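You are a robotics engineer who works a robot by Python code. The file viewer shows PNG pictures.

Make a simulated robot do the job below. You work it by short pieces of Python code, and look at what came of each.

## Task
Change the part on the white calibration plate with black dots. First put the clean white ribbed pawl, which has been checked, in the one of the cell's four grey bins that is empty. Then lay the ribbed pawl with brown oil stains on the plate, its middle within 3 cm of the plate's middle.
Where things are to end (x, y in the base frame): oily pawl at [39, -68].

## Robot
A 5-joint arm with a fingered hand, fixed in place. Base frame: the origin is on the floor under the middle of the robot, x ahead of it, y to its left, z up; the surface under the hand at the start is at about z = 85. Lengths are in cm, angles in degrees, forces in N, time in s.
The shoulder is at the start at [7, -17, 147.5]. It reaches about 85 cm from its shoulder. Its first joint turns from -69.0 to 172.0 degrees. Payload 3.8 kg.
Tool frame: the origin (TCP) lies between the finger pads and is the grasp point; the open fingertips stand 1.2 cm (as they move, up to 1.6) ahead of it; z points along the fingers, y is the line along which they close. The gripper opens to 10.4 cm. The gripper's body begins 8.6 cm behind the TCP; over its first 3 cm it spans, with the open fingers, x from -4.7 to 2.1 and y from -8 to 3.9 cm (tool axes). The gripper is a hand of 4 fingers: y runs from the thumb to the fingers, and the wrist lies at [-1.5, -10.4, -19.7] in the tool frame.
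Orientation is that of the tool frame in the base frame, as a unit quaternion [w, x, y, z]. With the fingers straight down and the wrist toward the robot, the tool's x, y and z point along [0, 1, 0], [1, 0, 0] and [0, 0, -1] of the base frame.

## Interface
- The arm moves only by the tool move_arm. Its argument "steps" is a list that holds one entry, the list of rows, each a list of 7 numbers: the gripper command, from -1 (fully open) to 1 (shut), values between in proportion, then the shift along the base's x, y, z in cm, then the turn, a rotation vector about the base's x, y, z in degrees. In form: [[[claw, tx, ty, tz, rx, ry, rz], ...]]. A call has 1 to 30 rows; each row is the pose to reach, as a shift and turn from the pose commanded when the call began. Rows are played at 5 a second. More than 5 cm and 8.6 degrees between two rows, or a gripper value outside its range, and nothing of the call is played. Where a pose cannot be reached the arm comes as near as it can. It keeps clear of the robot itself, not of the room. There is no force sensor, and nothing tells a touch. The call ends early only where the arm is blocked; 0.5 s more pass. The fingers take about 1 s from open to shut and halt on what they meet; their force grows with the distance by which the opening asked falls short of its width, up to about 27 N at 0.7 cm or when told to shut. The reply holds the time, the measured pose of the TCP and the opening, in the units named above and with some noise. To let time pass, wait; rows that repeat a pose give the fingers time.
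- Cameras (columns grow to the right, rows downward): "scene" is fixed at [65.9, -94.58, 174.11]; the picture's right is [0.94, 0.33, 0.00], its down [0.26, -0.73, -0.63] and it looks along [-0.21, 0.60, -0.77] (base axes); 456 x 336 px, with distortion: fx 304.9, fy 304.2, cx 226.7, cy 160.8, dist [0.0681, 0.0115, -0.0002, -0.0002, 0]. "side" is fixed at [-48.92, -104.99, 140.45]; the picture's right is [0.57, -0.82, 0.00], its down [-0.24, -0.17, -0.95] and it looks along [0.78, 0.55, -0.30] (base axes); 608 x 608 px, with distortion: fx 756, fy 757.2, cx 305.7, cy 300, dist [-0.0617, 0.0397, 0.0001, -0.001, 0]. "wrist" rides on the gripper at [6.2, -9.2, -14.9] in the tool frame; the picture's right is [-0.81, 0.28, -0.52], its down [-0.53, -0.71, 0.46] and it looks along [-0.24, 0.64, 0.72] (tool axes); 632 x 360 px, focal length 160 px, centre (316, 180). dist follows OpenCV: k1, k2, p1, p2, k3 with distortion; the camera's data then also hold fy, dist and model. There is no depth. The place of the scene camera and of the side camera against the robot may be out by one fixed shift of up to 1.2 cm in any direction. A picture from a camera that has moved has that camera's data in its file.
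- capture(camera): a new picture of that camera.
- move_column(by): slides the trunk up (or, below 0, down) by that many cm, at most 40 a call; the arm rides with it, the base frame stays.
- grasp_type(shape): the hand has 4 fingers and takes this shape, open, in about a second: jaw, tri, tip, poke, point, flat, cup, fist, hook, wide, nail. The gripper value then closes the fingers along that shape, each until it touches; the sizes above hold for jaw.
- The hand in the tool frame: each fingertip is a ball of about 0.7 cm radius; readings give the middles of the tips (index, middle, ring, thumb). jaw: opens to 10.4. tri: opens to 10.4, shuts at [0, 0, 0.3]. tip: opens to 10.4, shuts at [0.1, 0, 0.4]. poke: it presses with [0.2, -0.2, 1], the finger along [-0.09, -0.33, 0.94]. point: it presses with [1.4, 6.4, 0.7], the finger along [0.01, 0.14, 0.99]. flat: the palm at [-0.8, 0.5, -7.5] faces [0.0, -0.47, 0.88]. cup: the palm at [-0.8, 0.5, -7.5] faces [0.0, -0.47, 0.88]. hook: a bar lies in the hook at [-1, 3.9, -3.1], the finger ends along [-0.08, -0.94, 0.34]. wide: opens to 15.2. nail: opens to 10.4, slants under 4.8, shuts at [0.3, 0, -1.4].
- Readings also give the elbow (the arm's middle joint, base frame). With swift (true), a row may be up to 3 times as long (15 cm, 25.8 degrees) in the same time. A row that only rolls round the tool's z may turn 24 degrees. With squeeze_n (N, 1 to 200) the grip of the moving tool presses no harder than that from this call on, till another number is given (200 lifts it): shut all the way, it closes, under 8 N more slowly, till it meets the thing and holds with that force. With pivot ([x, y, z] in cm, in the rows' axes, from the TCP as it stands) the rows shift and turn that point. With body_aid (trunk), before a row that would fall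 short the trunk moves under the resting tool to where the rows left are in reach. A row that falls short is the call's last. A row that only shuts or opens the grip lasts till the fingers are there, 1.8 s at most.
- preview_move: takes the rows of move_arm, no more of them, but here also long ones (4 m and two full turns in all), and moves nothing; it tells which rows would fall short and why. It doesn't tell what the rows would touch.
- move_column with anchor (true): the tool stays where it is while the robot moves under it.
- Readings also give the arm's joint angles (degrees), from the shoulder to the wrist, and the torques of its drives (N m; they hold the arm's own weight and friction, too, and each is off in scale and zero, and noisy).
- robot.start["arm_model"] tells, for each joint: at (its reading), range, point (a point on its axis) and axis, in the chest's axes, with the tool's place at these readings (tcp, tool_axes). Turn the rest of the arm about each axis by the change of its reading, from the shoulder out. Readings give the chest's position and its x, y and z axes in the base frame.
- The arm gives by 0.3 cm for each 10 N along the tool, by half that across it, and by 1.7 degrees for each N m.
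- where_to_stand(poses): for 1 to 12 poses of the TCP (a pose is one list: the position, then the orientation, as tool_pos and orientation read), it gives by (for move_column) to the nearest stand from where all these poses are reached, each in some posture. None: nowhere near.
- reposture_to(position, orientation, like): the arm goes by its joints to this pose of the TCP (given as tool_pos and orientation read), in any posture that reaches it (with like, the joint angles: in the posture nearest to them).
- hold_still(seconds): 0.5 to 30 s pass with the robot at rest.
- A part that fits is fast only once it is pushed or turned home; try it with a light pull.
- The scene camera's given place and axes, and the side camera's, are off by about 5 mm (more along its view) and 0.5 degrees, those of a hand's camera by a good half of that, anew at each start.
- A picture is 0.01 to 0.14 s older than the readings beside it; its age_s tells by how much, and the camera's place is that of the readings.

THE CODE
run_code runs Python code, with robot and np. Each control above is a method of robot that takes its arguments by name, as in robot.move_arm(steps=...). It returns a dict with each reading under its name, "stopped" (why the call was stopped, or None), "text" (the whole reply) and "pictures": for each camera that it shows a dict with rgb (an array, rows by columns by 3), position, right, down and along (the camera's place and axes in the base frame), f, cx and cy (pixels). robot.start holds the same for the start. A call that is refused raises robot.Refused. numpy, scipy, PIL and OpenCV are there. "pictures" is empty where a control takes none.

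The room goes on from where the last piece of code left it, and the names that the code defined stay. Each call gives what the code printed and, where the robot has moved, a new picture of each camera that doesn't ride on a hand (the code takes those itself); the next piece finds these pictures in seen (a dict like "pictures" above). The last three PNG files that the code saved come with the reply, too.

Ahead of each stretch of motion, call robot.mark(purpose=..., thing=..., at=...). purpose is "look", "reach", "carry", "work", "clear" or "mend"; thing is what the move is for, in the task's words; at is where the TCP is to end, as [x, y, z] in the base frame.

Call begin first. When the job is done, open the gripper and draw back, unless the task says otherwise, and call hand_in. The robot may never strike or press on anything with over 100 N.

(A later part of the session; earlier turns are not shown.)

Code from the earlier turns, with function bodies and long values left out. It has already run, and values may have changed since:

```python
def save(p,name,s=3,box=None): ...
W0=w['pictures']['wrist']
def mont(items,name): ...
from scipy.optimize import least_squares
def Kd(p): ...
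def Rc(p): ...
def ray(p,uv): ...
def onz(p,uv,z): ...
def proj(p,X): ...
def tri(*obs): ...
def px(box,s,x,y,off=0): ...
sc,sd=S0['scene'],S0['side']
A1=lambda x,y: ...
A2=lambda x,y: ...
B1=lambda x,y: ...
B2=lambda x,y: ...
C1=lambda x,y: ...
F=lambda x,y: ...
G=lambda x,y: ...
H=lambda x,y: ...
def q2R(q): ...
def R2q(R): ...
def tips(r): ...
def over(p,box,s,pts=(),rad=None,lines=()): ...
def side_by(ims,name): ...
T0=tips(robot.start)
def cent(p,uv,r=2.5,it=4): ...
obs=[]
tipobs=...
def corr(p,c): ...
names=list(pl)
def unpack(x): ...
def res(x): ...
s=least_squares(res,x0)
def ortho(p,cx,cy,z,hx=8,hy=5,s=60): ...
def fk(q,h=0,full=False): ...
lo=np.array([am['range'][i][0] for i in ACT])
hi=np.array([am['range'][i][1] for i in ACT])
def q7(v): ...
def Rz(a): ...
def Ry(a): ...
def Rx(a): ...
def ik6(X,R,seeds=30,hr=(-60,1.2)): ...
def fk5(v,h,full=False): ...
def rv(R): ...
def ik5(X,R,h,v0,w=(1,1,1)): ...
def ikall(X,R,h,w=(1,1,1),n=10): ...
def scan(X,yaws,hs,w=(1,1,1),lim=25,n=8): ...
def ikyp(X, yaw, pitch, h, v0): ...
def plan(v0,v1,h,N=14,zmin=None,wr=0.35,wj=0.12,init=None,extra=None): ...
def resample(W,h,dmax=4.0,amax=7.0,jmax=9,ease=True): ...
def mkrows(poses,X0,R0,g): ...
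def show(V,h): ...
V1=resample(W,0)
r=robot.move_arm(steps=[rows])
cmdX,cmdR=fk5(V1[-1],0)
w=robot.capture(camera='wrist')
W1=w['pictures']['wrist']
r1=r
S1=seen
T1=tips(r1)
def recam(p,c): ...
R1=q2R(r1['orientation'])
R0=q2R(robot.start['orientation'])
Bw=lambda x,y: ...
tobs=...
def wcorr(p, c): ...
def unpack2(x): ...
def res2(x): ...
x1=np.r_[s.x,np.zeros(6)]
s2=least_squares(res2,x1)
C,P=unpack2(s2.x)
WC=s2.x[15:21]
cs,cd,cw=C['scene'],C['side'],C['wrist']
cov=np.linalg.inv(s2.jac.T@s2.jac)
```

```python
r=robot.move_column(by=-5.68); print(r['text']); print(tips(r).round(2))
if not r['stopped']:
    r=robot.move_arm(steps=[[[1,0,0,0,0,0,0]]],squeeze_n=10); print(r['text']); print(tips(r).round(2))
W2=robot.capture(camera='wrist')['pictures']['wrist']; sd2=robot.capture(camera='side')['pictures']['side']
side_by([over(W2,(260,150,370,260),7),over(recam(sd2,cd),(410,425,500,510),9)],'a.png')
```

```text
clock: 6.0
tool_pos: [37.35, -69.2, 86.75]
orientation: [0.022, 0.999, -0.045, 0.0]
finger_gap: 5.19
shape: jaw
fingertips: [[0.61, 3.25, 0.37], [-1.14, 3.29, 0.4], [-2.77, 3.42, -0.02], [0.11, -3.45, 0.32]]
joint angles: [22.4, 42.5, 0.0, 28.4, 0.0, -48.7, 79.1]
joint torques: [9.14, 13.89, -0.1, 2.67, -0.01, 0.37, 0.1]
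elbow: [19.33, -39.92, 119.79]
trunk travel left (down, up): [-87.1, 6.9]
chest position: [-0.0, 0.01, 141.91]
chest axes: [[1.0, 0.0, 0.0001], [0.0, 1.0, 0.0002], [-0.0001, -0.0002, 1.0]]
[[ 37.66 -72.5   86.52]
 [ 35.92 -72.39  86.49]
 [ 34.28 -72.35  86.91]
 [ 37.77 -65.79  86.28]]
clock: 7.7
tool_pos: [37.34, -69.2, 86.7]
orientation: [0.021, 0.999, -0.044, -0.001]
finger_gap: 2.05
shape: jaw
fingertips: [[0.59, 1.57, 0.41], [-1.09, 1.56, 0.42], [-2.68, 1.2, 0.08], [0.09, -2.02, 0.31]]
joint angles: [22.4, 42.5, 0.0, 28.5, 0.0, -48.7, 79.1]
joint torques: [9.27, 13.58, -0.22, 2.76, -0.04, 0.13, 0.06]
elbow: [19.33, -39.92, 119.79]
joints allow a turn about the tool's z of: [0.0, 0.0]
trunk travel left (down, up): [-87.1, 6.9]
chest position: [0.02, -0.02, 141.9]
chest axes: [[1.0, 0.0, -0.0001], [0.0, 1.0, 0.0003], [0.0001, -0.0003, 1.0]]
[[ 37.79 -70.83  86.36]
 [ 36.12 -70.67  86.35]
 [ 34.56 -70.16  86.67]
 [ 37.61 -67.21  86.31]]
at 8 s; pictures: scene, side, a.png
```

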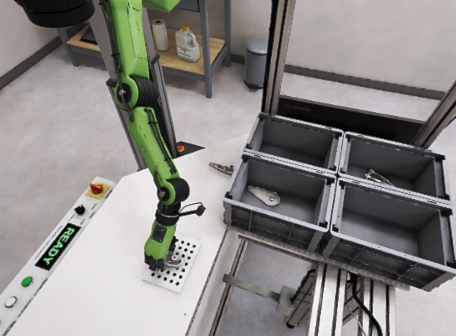

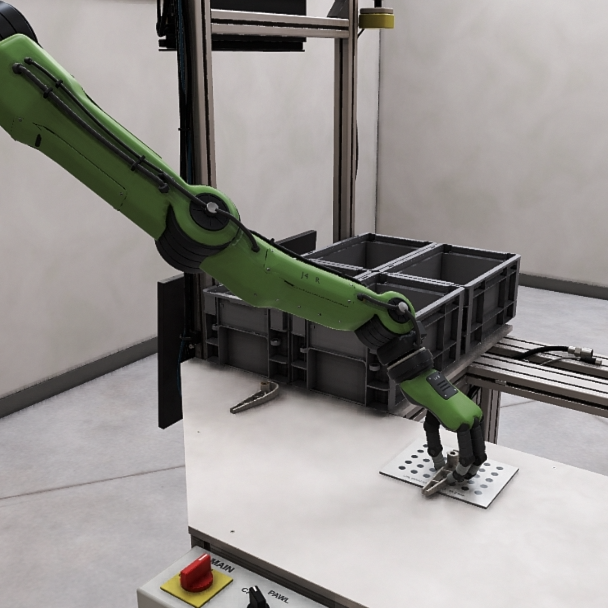

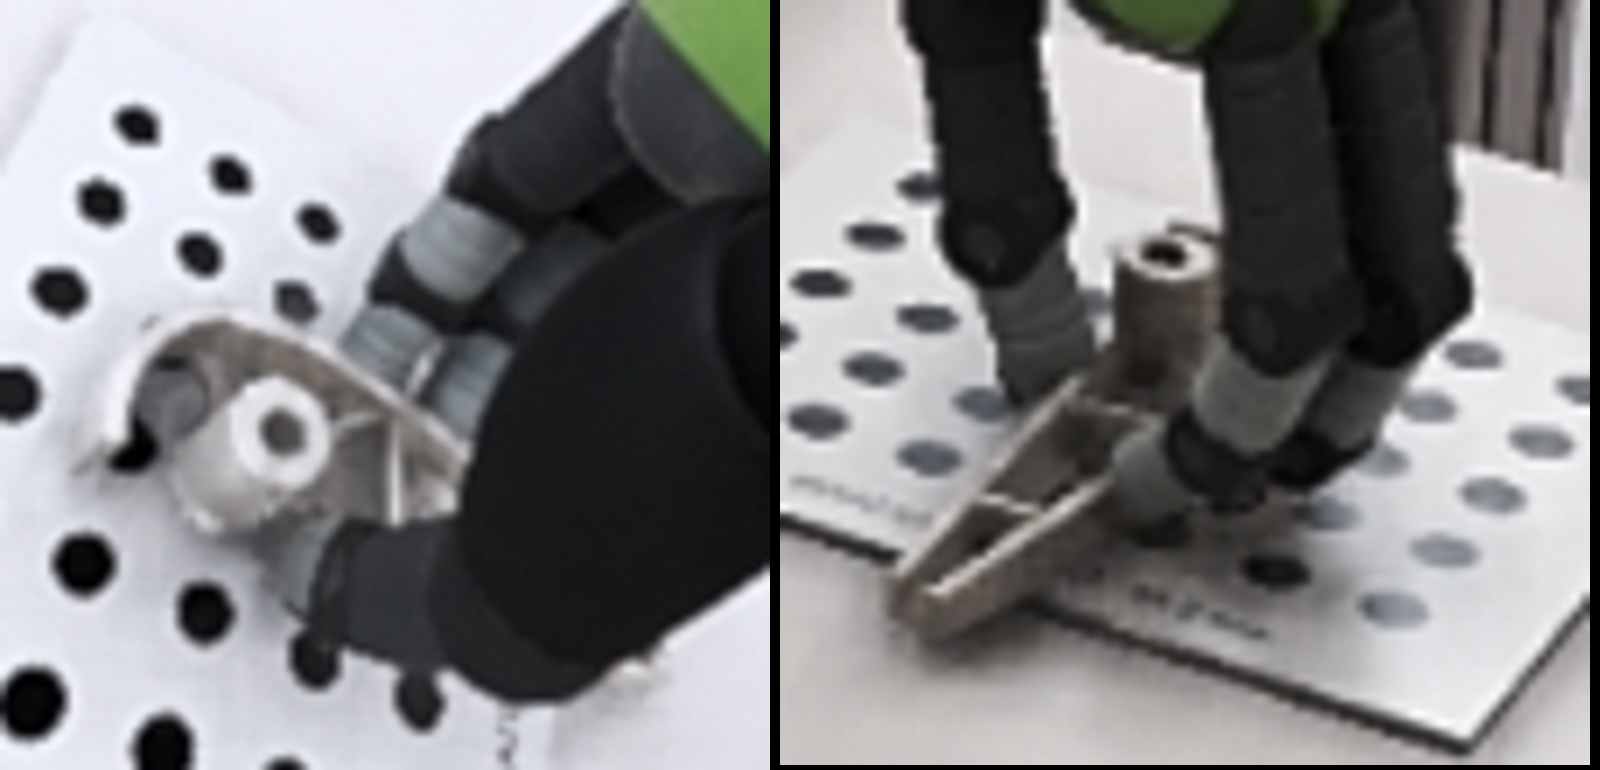

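```python
gr=r; Rg=q2R(r['orientation']); Xg=np.array(r['tool_pos'])
robot.mark(purpose='carry',thing='clean white ribbed pawl',at=[65.5,-22.5,87.0])
r=robot.move_column(by=5.68); print(r['text'])
W3=robot.capture(camera='wrist')['pictures']['wrist']; sd3=robot.capture(camera='side')['pictures']['side']; sc3=robot.capture(camera='scene')['pictures']['scene']
side_by([over(W3,(260,150,370,260),7),over(recam(sd3,cd),(405,400,500,510),7)],'a.png')
side_by([over(recam(sd,cd),(190,90,290,180),8,[W0['position']],1.0),over(recam(sc3,cs),(145,160,225,250),8,[W3['position']],1.0)],'b.png')
print('flat part boss',tri((cs,G(817,596)),(cw,px((270,150),7,168,532))))
Xb=np.array([65.5,-22.5,87.0])
for h in (-7,-8,-9,-10):
  for yw in (-8,-11,-14):
    v,c,roll=ikyp(Xb,yw,0,h,np.array([32,6,57,-52,10.])); X,R,p=fk5(v,h,True); print(h,yw,v.round(1),round(c,3),'cam',(X+R@[6.2,-9.2,-14.85]).round(1),'roll',round(roll,1),p[2].round(0),p[3].round(1))
```

```text
clock: 9.0
tool_pos: [37.2, -69.09, 92.43]
orientation: [0.023, 0.999, -0.046, -0.001]
finger_gap: 2.05
shape: jaw
fingertips: [[0.6, 1.67, 0.37], [-1.09, 1.56, 0.42], [-2.63, 1.21, 0.01], [0.09, -2.02, 0.31]]
joint angles: [21.8, 42.5, 0.0, 29.6, 0.0, -49.4, 79.4]
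joint torques: [10.24, 14.89, -0.22, 2.72, -0.01, 0.14, 0.01]
elbow: [19.07, -39.77, 125.37]
trunk travel left (down, up): [-92.8, 1.2]
chest position: [0.1, -0.13, 147.44]
chest axes: [[1.0, 0.0, -0.0001], [0.0, 1.0, 0.0005], [0.0001, -0.0005, 1.0]]
flat part boss (array([ 60.96, -38.22,  86.06]), [0.09, 0.09])
-7 -8 [ 27.2   5.7  55.3 -39.4   7.4] 0.0 cam [ 55.6 -14.9 100.7] roll 6.6 [ 25. -20. 112.] [ 52.8 -22.2 105.4]
-7 -11 [ 38.1   5.5  41.4 -50.2   8.7] 0.0 cam [ 59.6 -15.  102.9] roll -7.2 [ 30. -20. 116.] [ 57.5 -22.5 107.9]
-7 -14 [ 50.8   5.5  18.3 -47.9  10.4] 0.068 cam [ 62.2 -15.4 103.8] roll -15.4 [ 35. -20. 122.] [ 60.4 -22.9 108.8]
-8 -8 [ 26.4   5.8  58.5 -41.1   7.5] 0.0 cam [ 55.5 -14.8 100.6] roll 7.2 [ 25. -20. 111.] [ 52.6 -22.2 105.3]
-8 -11 [ 36.7   5.6  46.  -52.6   8.9] 0.0 cam [ 59.4 -15.  102.8] roll -6.5 [ 30. -20. 114.] [ 57.2 -22.4 107.8]
-8 -14 [ 51.6   5.5  19.3 -51.3  10.3] 0.001 cam [ 62.7 -15.4 103.9] roll -17.0 [ 35. -20. 121.] [ 61.  -22.9 108.9]
-9 -8 [ 25.6   5.9  61.5 -42.7   7.6] 0.0 cam [ 55.3 -14.8 100.5] roll 7.8 [ 24. -20. 109.] [ 52.4 -22.2 105.1]
-9 -11 [ 35.5   5.7  49.9 -54.8   9. ] 0.0 cam [ 59.2 -15.  102.7] roll -5.9 [ 29. -20. 113.] [ 57.  -22.4 107.7]
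-9 -14 [ 46.2   5.6  32.2 -57.4  10.7] 0.0 cam [ 62.3 -15.3 103.8] roll -15.6 [ 33. -20. 117.] [ 60.5 -22.8 108.8]
-10 -8 [ 25.    6.   64.3 -44.2   7.7] 0.0 cam [ 55.2 -14.8 100.3] roll 8.4 [ 24. -21. 108.] [ 52.2 -22.1 105. ]
-10 -11 [ 34.6   5.8  53.4 -56.7   9.1] 0.0 cam [ 59.  -14.9 102.6] roll -5.3 [ 29. -20. 111.] [ 56.8 -22.3 107.6]
-10 -14 [ 43.9   5.7  38.5 -60.6  10.9] 0.0 cam [ 62.  -15.2 103.7] roll -14.7 [ 33. -20. 115.] [ 60.2 -22.7 108.7]
at 9 s; pictures: scene, side, a.png, b.png
```

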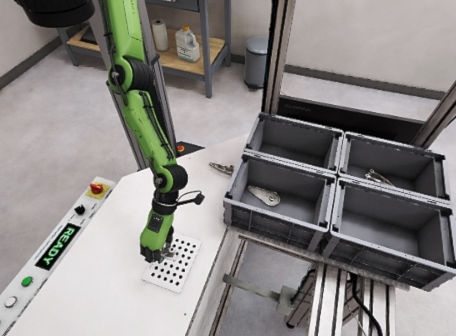

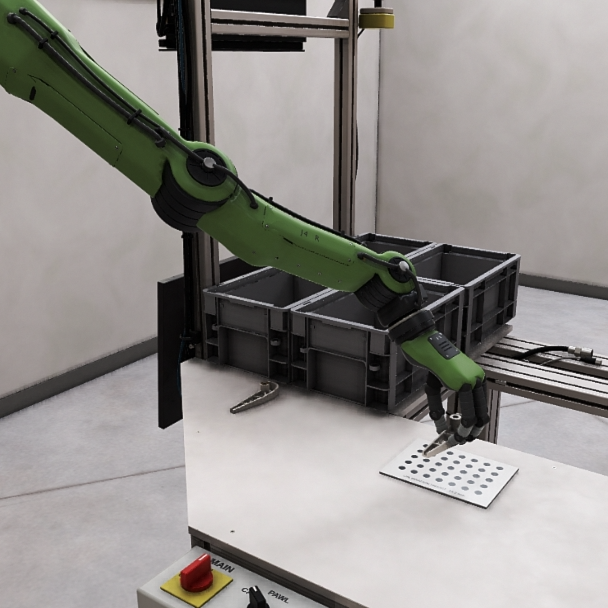

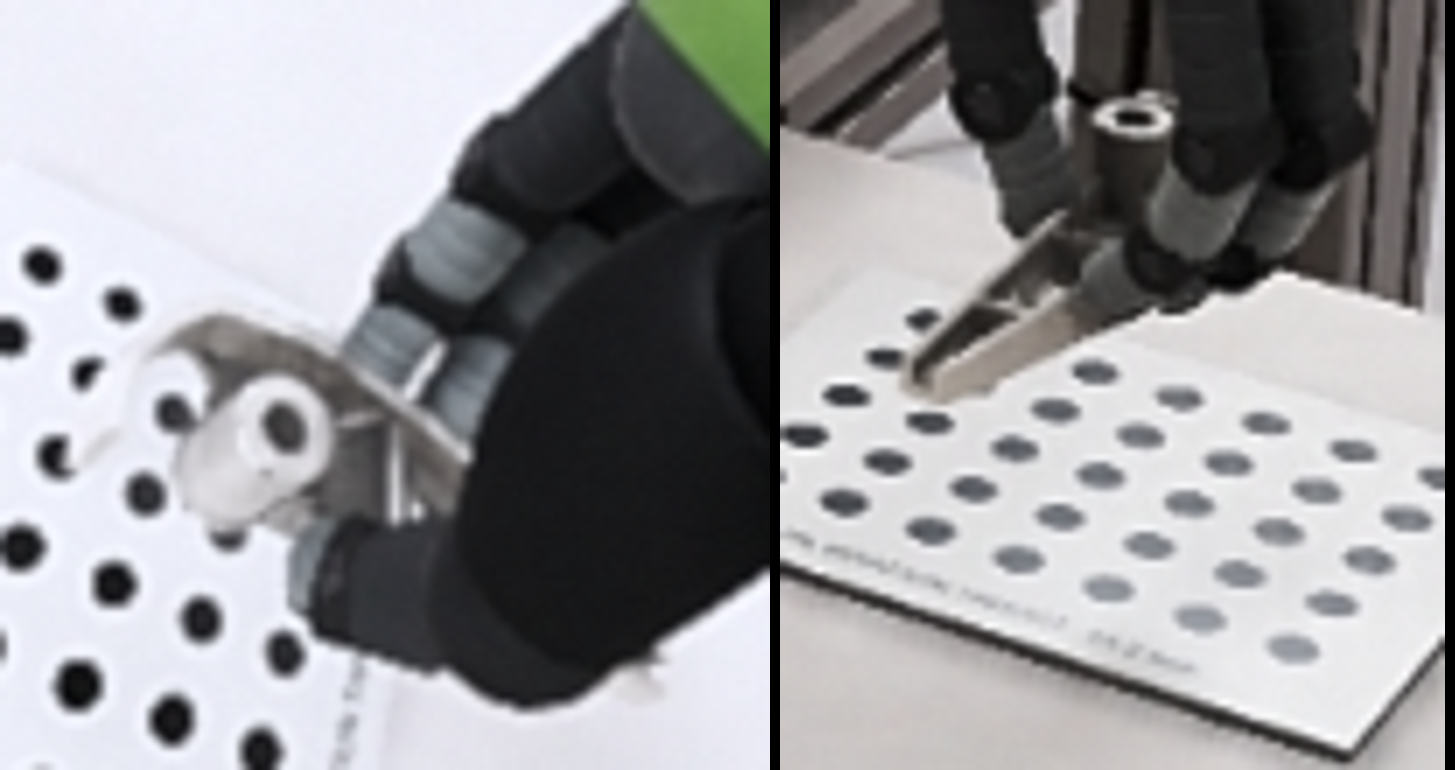

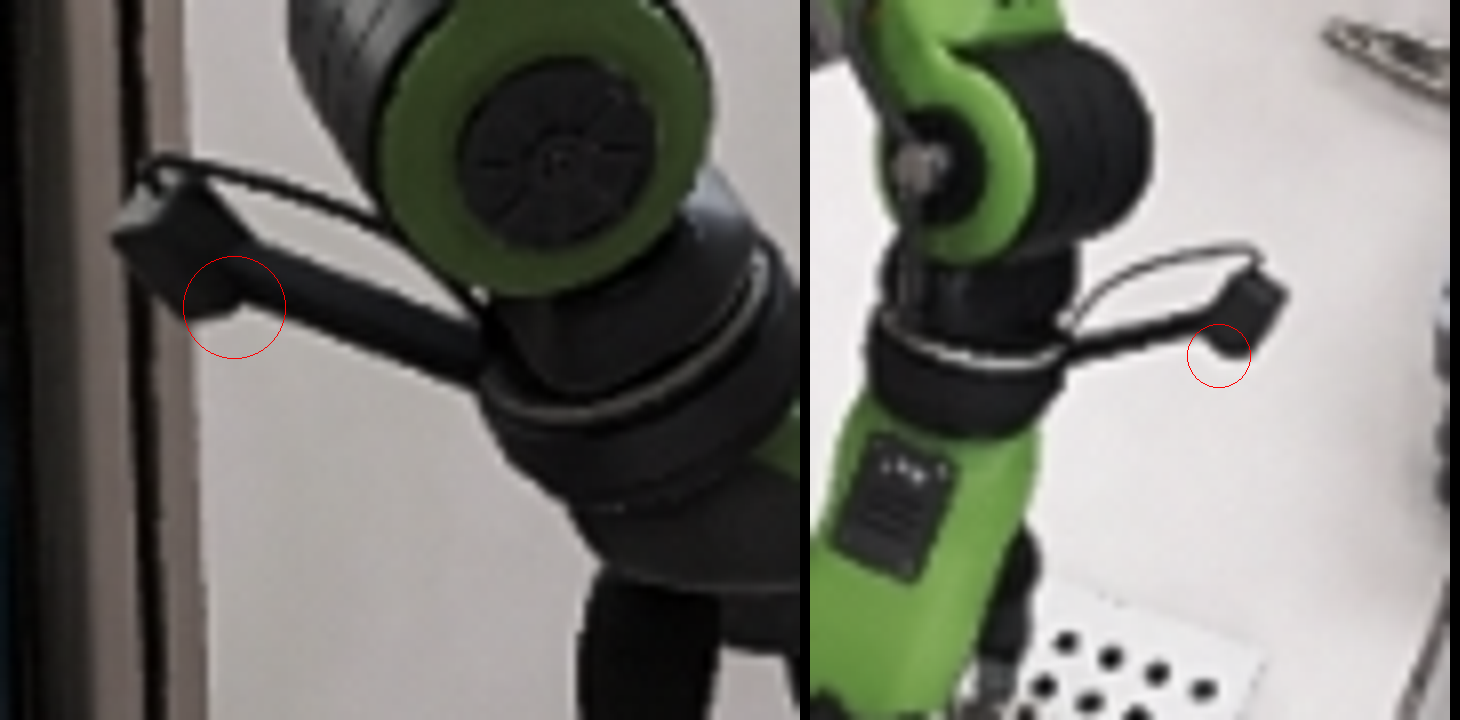

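```python
def iklevel(X,h,v0,z=(0,0,-1),wv=0.0):
    z=np.array(z,float)
    def f(v):
        x,r=fk5(v,h); return np.r_[(x-X)*10,(r[:,2]-z)*57,wv*(v-v0)]
    s=least_squares(f,np.clip(v0,lo+1e-3,hi-1e-3),bounds=(lo,hi),max_nfev=80); return s.x,s.cost
def bez(Pts,n):
    from math import comb
    Pts=np.array(Pts,float); k=len(Pts)-1; t=np.linspace(0,1,n)[:,None]
    return sum(comb(k,i)*t**i*(1-t)**(k-i)*Pts[i] for i in range(k+1))
from scipy.interpolate import splev
def bspl(Pts,n):
    Pts=np.array(Pts,float); m=len(Pts); kn=np.r_[0,0,0,np.linspace(0,1,m-2),1,1,1]
    return np.array(splev(np.linspace(0,1,n),(kn,list(Pts.T),3))).T
def follow(Xs,h,va,vb,zs=None,wt=0.25,wj=1.0):
    # joints along a TCP path, ends fixed: smooth joints, hand as upright as it can be
    N=len(Xs); V=[va]
    for i in range(1,N-1): V.append(iklevel(Xs[i],h,va+(vb-va)*i/(N-1),wv=0.2)[0])
    V=np.array(V+[vb])
    def f(x):
        W=np.vstack([va,x.reshape(-1,5),vb]); r=[]
        for w_,X in zip(W[1:-1],Xs[1:-1]):
            x_,R=fk5(w_,h); r+=list((x_-X)*5)+list(wt*57*(R[:,2]-[0,0,-1]))
        return np.r_[r,wj*np.diff(W,2,axis=0).ravel(),0.1*np.diff(W,axis=0).ravel()]
    s=least_squares(f,np.clip(V[1:-1],lo+1.1,hi-1.1).ravel(),bounds=(np.tile(lo+1,N-2),np.tile(hi-1,N-2)),max_nfev=30)
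    return np.vstack([va,s.x.reshape(-1,5),vb])
Xh=np.array([65.5,-22.4,96.5])
vb,c=iklevel(Xh,0,np.array([32,6,57,-52,10.])); print(vb,c)
path=bspl([cmdX,[37.5,-68,99],[40,-61,107.5],[51,-43,108.5],[61.5,-28,108],[65.5,-22.4,106],[65.5,-22.4,100.5],Xh],22)
W=follow(path,0,V1[-1],vb); V2=resample(W,0,dmax=4.0,amax=7); show(V2,0)
PAW=np.array([[-6.6,-0.9,1.3],[4.4,-1.4,1.3],[3.5,1.4,1.3],[-2,1.2,1.3]])
for v in V2:
    X,R=fk5(v,0); q=X+PAW@R.T; print('pawl x',q[:,0].max().round(1),'y',q[:,1].min().round(1),q[:,1].max().round(1),'zmin',q[:,2].min().round(1),'cam',(X+R@[6.2,-9.2,-14.85]).round(1))
rows=mkrows([fk5(v,0) for v in V2],cmdX,cmdR,1)
print(robot.preview_move(steps=[rows])['text'])
```

```text
[ 30.63051909   5.73007694  57.47529648 -51.52463364   8.22414629] 6.282309843594954e-23
[ 22.  43.  31. -53.  79.] tcp [ 37.4 -69.   93.6] z [-0.03 -0.04 -1.  ] elb [ 19. -40. 126.] wr [ 38. -58. 113.]
[ 21.  44.  38. -62.  80.] tcp [ 37.7 -68.5  95.6] z [-0.07 -0.04 -1.  ] elb [ 19. -40. 126.] wr [ 39. -57. 115.]
[ 20.  44.  44. -70.  80.] tcp [ 38.  -67.6  97.8] z [-0.1  -0.04 -0.99] elb [ 18. -41. 126.] wr [ 40. -56. 117.]
[ 19.  45.  52. -79.  81.] tcp [ 38.4 -66.2 100.1] z [-0.13 -0.04 -0.99] elb [ 18. -41. 126.] wr [ 42. -55. 119.]
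[ 18.  45.  60. -88.  81.] tcp [ 39.2 -64.1 102.5] z [-0.15 -0.05 -0.99] elb [ 17. -41. 126.] wr [ 43. -53. 121.]
[ 17.  44.  69. -94.  81.] tcp [ 40.5 -61.3 104.7] z [-0.15 -0.05 -0.99] elb [ 17. -41. 125.] wr [ 44. -50. 124.]
[ 16.  43.  76. -99.  79.] tcp [ 42.1 -58.2 106.2] z [-0.14 -0.04 -0.99] elb [ 17. -40. 125.] wr [ 44. -47. 125.]
[  16.   41.   82. -100.   77.] tcp [ 43.9 -54.9 107.2] z [-0.11 -0.03 -0.99] elb [ 17. -39. 124.] wr [ 45. -44. 127.]
[  16.   39.   87. -101.   73.] tcp [ 45.8 -51.7 107.7] z [-0.09 -0.01 -1.  ] elb [ 17. -38. 123.] wr [ 45. -41. 127.]
[  17.   36.   90. -100.   69.] tcp [ 47.7 -48.6 108. ] z [-0.07  0.01 -1.  ] elb [ 18. -37. 122.] wr [ 45. -39. 128.]
[ 17.  34.  92. -98.  64.] tcp [ 49.5 -45.8 108.2] z [-0.05  0.03 -1.  ] elb [ 18. -36. 121.] wr [ 46. -37. 128.]
[ 18.  31.  93. -96.  59.] tcp [ 51.2 -43.  108.3] z [-0.04  0.04 -1.  ] elb [ 19. -34. 121.] wr [ 46. -35. 129.]
[ 19.  28.  94. -94.  54.] tcp [ 53.  -40.3 108.3] z [-0.02  0.06 -1.  ] elb [ 20. -33. 120.] wr [ 47. -33. 129.]
[ 20.  25.  94. -91.  49.] tcp [ 54.8 -37.7 108.2] z [-0.01  0.07 -1.  ] elb [ 20. -31. 120.] wr [ 47. -32. 129.]
[ 21.  22.  93. -88.  43.] tcp [ 56.6 -35.  108.2] z [-0.    0.07 -1.  ] elb [ 21. -30. 119.] wr [ 48. -30. 128.]
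[ 23.  18.  91. -84.  37.] tcp [ 58.4 -32.4 108. ] z [ 0.    0.07 -1.  ] elb [ 22. -28. 119.] wr [ 49. -28. 128.]
[ 24.  15.  89. -81.  31.] tcp [ 60.3 -29.8 107.8] z [ 0.01  0.07 -1.  ] elb [ 23. -26. 119.] wr [ 50. -27. 128.]
[ 26.  12.  86. -77.  24.] tcp [ 62.  -27.2 107.4] z [ 0.02  0.06 -1.  ] elb [ 24. -24. 119.] wr [ 52. -25. 127.]
[ 28.   9.  82. -73.  18.] tcp [ 63.7 -24.9 106.5] z [ 0.02  0.04 -1.  ] elb [ 25. -23. 119.] wr [ 53. -24. 126.]
[ 29.   7.  74. -67.  11.] tcp [ 65.1 -22.9 104. ] z [ 0.01  0.01 -1.  ] elb [ 26. -21. 120.] wr [ 54. -22. 124.]
[ 30.   6.  66. -59.   9.] tcp [ 65.6 -22.4 100.2] z [ 0.  0. -1.] elb [ 27. -21. 120.] wr [ 55. -22. 120.]
[ 30.   6.  60. -54.   8.] tcp [ 65.6 -22.4  97.7] z [ 0.  0. -1.] elb [ 27. -20. 120.] wr [ 55. -22. 117.]
[ 31.   6.  57. -52.   8.] tcp [ 65.5 -22.4  96.5] z [-0.  0. -1.] elb [ 27. -20. 120.] wr [ 55. -22. 116.]
pawl x 41.9 y -70.9 -67.5 zmin 92.1 cam [ 44.9 -59.9 107.9]
pawl x 42.1 y -70.5 -66.7 zmin 94.0 cam [ 46.1 -59.7 109.6]
pawl x 42.4 y -69.7 -65.6 zmin 96.0 cam [ 47.2 -59.1 111.4]
pawl x 42.8 y -68.4 -64.0 zmin 98.2 cam [ 48.3 -57.9 113.4]
pawl x 43.6 y -66.3 -61.9 zmin 100.5 cam [ 49.3 -55.8 115.6]
pawl x 44.8 y -63.4 -59.3 zmin 102.7 cam [ 50.4 -52.7 117.8]
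pawl x 46.4 y -60.0 -56.5 zmin 104.3 cam [ 51.2 -49.1 119.6]
pawl x 48.2 y -56.4 -53.7 zmin 105.3 cam [ 51.9 -45.4 120.9]
pawl x 50.0 y -53.0 -49.9 zmin 106.0 cam [ 52.5 -41.8 121.9]
pawl x 51.6 y -50.2 -46.4 zmin 106.5 cam [ 52.9 -38.5 122.6]
pawl x 53.2 y -47.5 -43.0 zmin 106.7 cam [ 53.3 -35.5 123.1]
pawl x 55.0 y -44.9 -39.9 zmin 106.8 cam [ 53.6 -32.7 123.5]
pawl x 56.7 y -42.9 -36.8 zmin 106.9 cam [ 53.9 -30.1 123.7]
pawl x 58.4 y -40.9 -33.8 zmin 106.8 cam [ 54.2 -27.6 123.8]
pawl x 60.1 y -38.9 -30.8 zmin 106.6 cam [ 54.6 -25.2 123.8]
pawl x 61.7 y -36.9 -28.0 zmin 106.4 cam [ 55.  -22.9 123.6]
pawl x 63.3 y -34.8 -25.2 zmin 106.1 cam [ 55.5 -20.7 123.2]
pawl x 64.8 y -32.7 -22.6 zmin 105.7 cam [ 56.1 -18.6 122.6]
pawl x 66.2 y -30.8 -20.2 zmin 104.9 cam [ 56.7 -16.6 121.5]
pawl x 67.3 y -29.2 -18.3 zmin 102.6 cam [ 57.3 -15.1 118.8]
pawl x 67.6 y -28.8 -17.9 zmin 98.8 cam [ 57.6 -14.7 115. ]
pawl x 67.5 y -28.8 -17.8 zmin 96.4 cam [ 57.5 -14.8 112.5]
pawl x 67.5 y -28.8 -17.8 zmin 95.2 cam [ 57.5 -14.8 111.4]
every row is in reach
fingertips at the last pose, as now bent (base frame): [[67.2, -22.1, 96.0], [66.9, -23.7, 96.0], [66.2, -25.2, 96.4], [63.4, -21.9, 96.1]]
at 9 s; pictures: scene, side
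```

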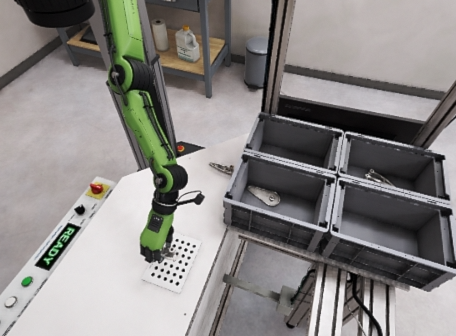

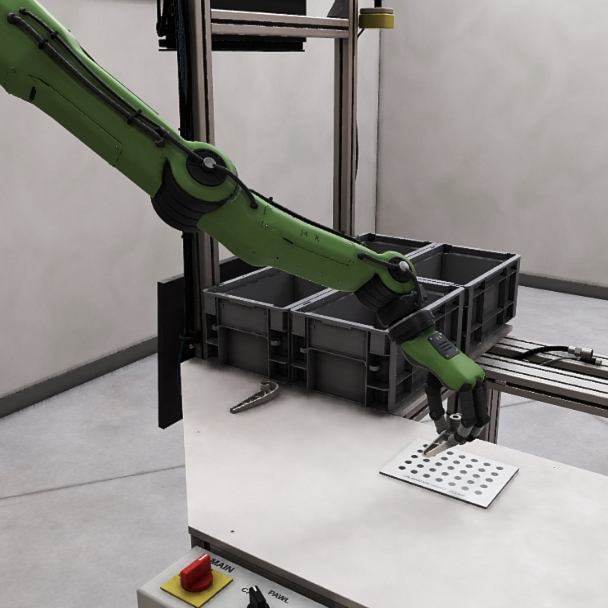

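```python
Xh=np.array([66.3,-22.5,96.5])
vb,c=iklevel(Xh,0,vb)
path=bspl([cmdX,[37.5,-68,99],[40,-61,107],[51,-43,107.5],[62,-28,107],[66.3,-22.5,105.5],[66.3,-22.5,100.5],Xh],22)
W=follow(path,0,V1[-1],vb); V2=resample(W,0,dmax=4.0,amax=7)
rows=mkrows([fk5(v,0) for v in V2],cmdX,cmdR,1)
pv=robot.preview_move(steps=[rows])['text']; print(pv)
if pv.startswith('every row'):
    robot.mark(purpose='carry',thing='clean white ribbed pawl',at=[66.3,-22.5,86.9])
    r=robot.move_arm(steps=[rows]); print(r['text']); cmdX,cmdR=fk5(V2[-1],0); print(cmdX,V2[-1])
    W4=wcorr(robot.capture(camera='wrist')['pictures']['wrist'],WC); save(W4,'w.png',2.5)
```

```text
every row is in reach
fingertips at the last pose, as now bent (base frame): [[68.0, -22.2, 96.0], [67.7, -23.8, 96.0], [67.0, -25.3, 96.4], [64.2, -22.0, 96.1]]
clock: 13.9
tool_pos: [66.21, -22.46, 96.43]
orientation: [-0.001, 0.763, 0.646, -0.002]
finger_gap: 2.03
shape: jaw
fingertips: [[0.57, 1.55, 0.43], [-1.09, 1.56, 0.42], [-2.67, 0.98, -0.05], [-0.02, -2.14, 0.29]]
joint angles: [32.4, 5.7, 0.0, 54.7, 0.0, -50.7, 8.1]
joint torques: [16.42, 1.75, -0.16, 5.28, -0.03, 0.97, 0.06]
elbow: [27.7, -20.28, 120.63]
joints allow a turn about the tool's z of: [0.0, 0.0]
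trunk travel left (down, up): [-92.8, 1.2]
chest position: [-0.03, -0.02, 147.29]
chest axes: [[1.0, 0.0, -0.0001], [0.0, 1.0, 0.0001], [0.0001, -0.0001, 1.0]]
[ 66.3 -22.5  96.5] [ 32.53701222   5.70599361  54.19662242 -50.14189385   8.0227586 ]
at 14 s; pictures: scene, side, w.png
```

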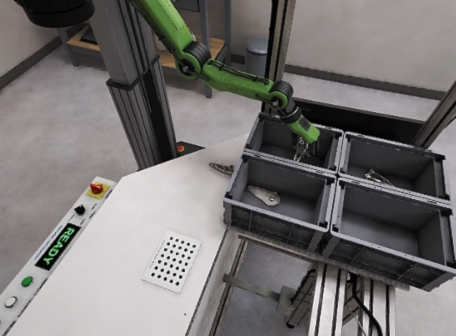

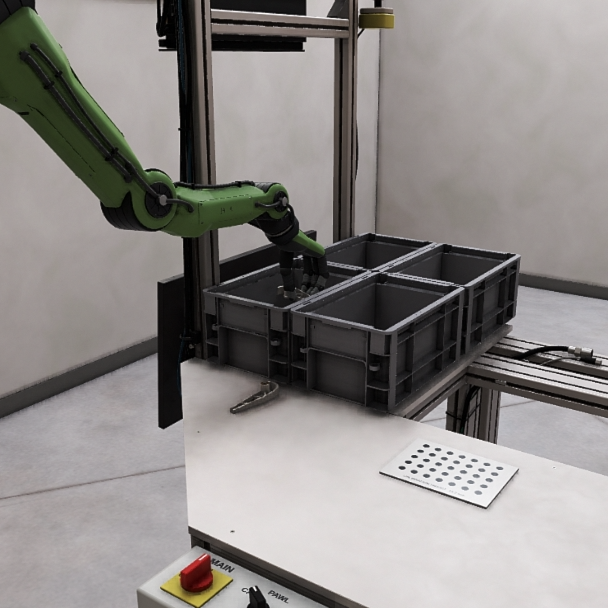

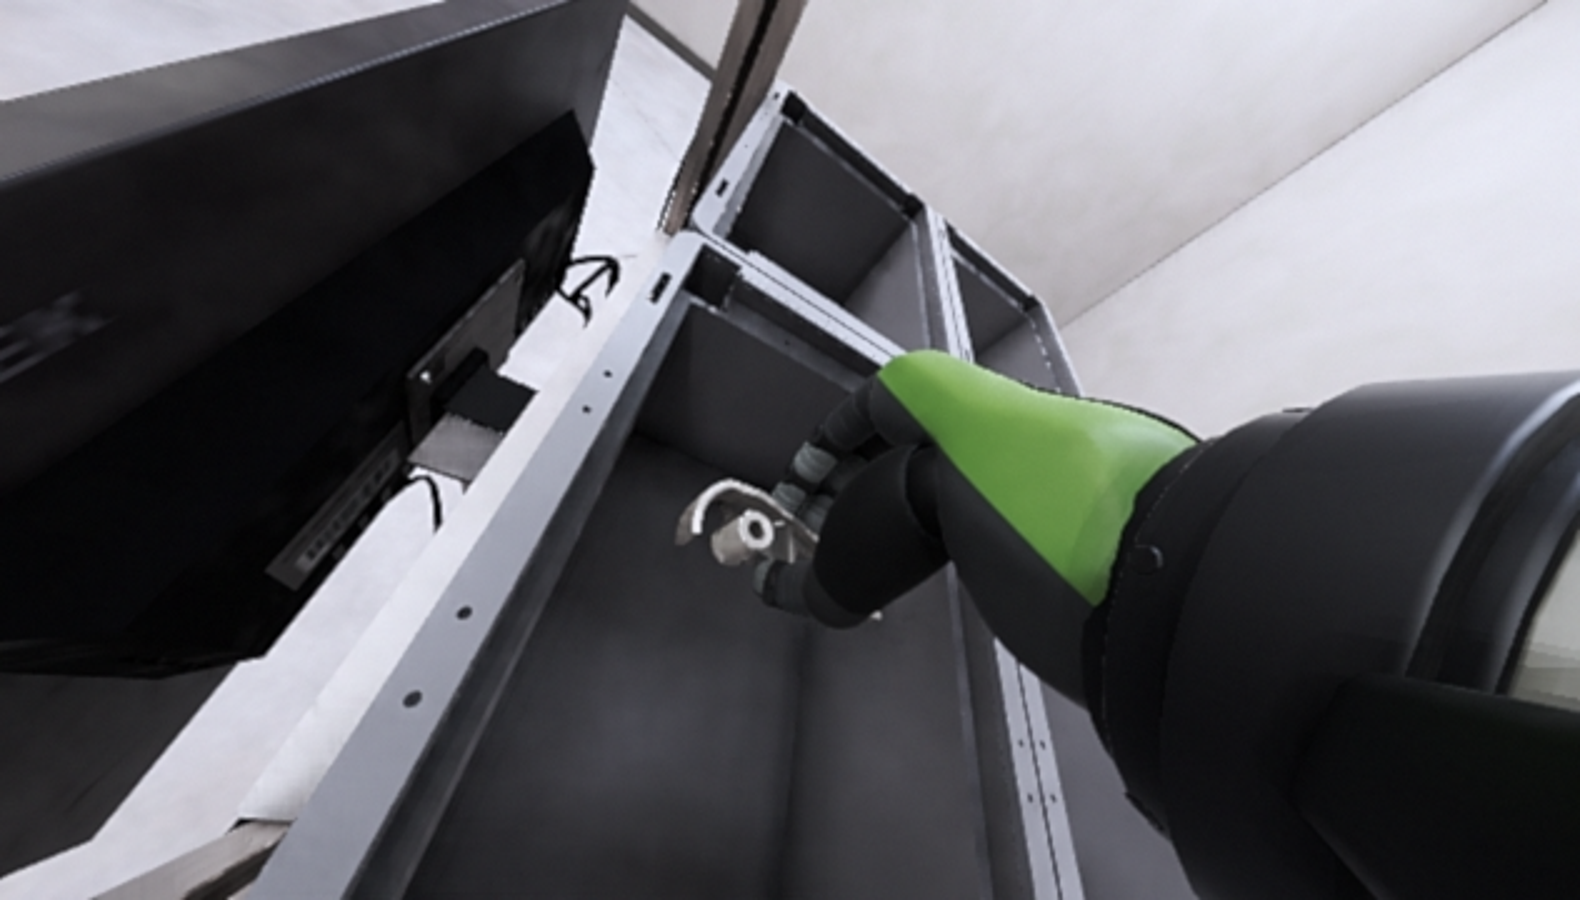

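```python
def bright(p,k=2.5): q=dict(p); q['rgb']=np.clip(p['rgb'].astype(float)*k,0,255).astype(np.uint8); return q
side_by([ortho(bright(cw),63,-22.5,85.5,16,12,25),ortho(bright(W4),63,-22.5,85.5,16,12,25)],'a.png')
side_by([over(W3,(260,150,370,260),7),over(bright(W4,1.6),(260,150,370,260),7)],'b.png')
print(tri((W4,H(632,430)),(cw,H(615,385))))
print('holes',tri((W4,H(1042,745)),(cw,px((270,150),7,202,377))), onz(W4,H(1042,745),99.9), onz(W4,H(463,612),99.9))
```

```text
(array([ 75.42, -14.34,  84.52]), [0.16, 0.16])
holes (array([ 59.95, -33.22,  99.67]), [0.01, 0.01]) [ 59.90802982 -32.84138806  99.9       ] [ 59.74684456 -13.21286658  99.9       ]
at 14 s; pictures: a.png, b.png
```

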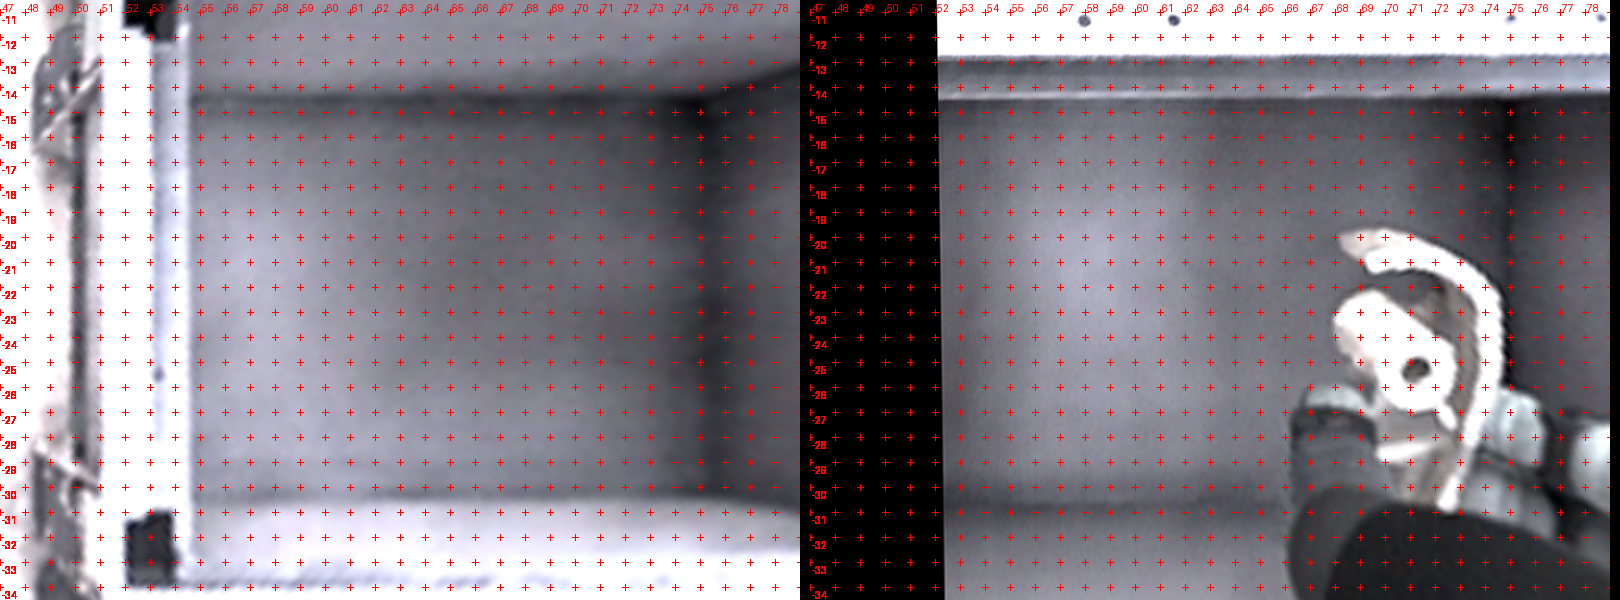

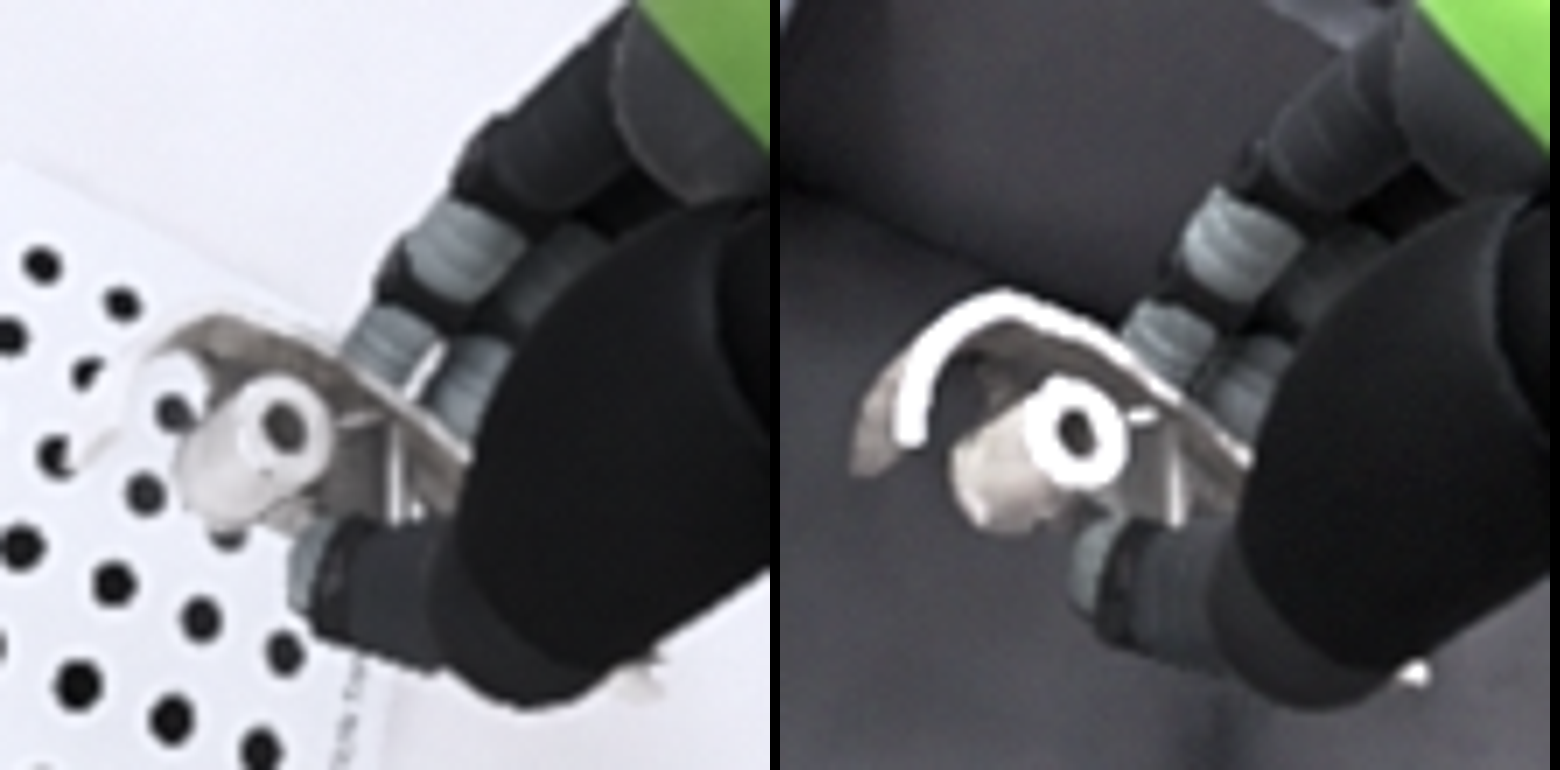

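```python
r=robot.move_column(by=-9.6); print(r['text'])
W5=wcorr(robot.capture(camera='wrist')['pictures']['wrist'],WC); save(bright(W5,1.6),'w.png',2.5)
side_by([ortho(bright(W4),63,-22.5,85.5,16,12,25),ortho(bright(W5),63,-22.5,85.5,16,12,25)],'a.png')
side_by([over(bright(W4,1.6),(260,150,370,260),7),over(bright(W5,1.6),(260,150,370,260),7)],'b.png')
print(W4['position'],W5['position'])
```

```text
clock: 15.6
tool_pos: [66.14, -22.6, 87.06]
orientation: [0.002, 0.763, 0.646, 0.0]
finger_gap: 1.81
shape: jaw
fingertips: [[0.53, 1.5, 0.4], [-1.09, 1.56, 0.42], [-2.72, 1.07, -0.07], [-0.02, -2.14, 0.29]]
joint angles: [32.4, 5.8, 0.0, 54.8, 0.0, -50.5, 8.0]
joint torques: [15.11, 1.54, -0.21, 4.14, -0.07, 0.76, 0.07]
elbow: [27.54, -20.41, 111.15]
trunk travel left (down, up): [-83.2, 10.8]
chest position: [-0.01, 0.06, 137.89]
chest axes: [[1.0, 0.0001, 0.0004], [-0.0001, 1.0, -0.0001], [-0.0004, 0.0001, 1.0]]
[ 58.32240368 -14.76977414 111.17086366] [ 58.27285365 -14.9304225  101.61181833]
at 16 s; pictures: scene, side, w.png, a.png, b.png
```

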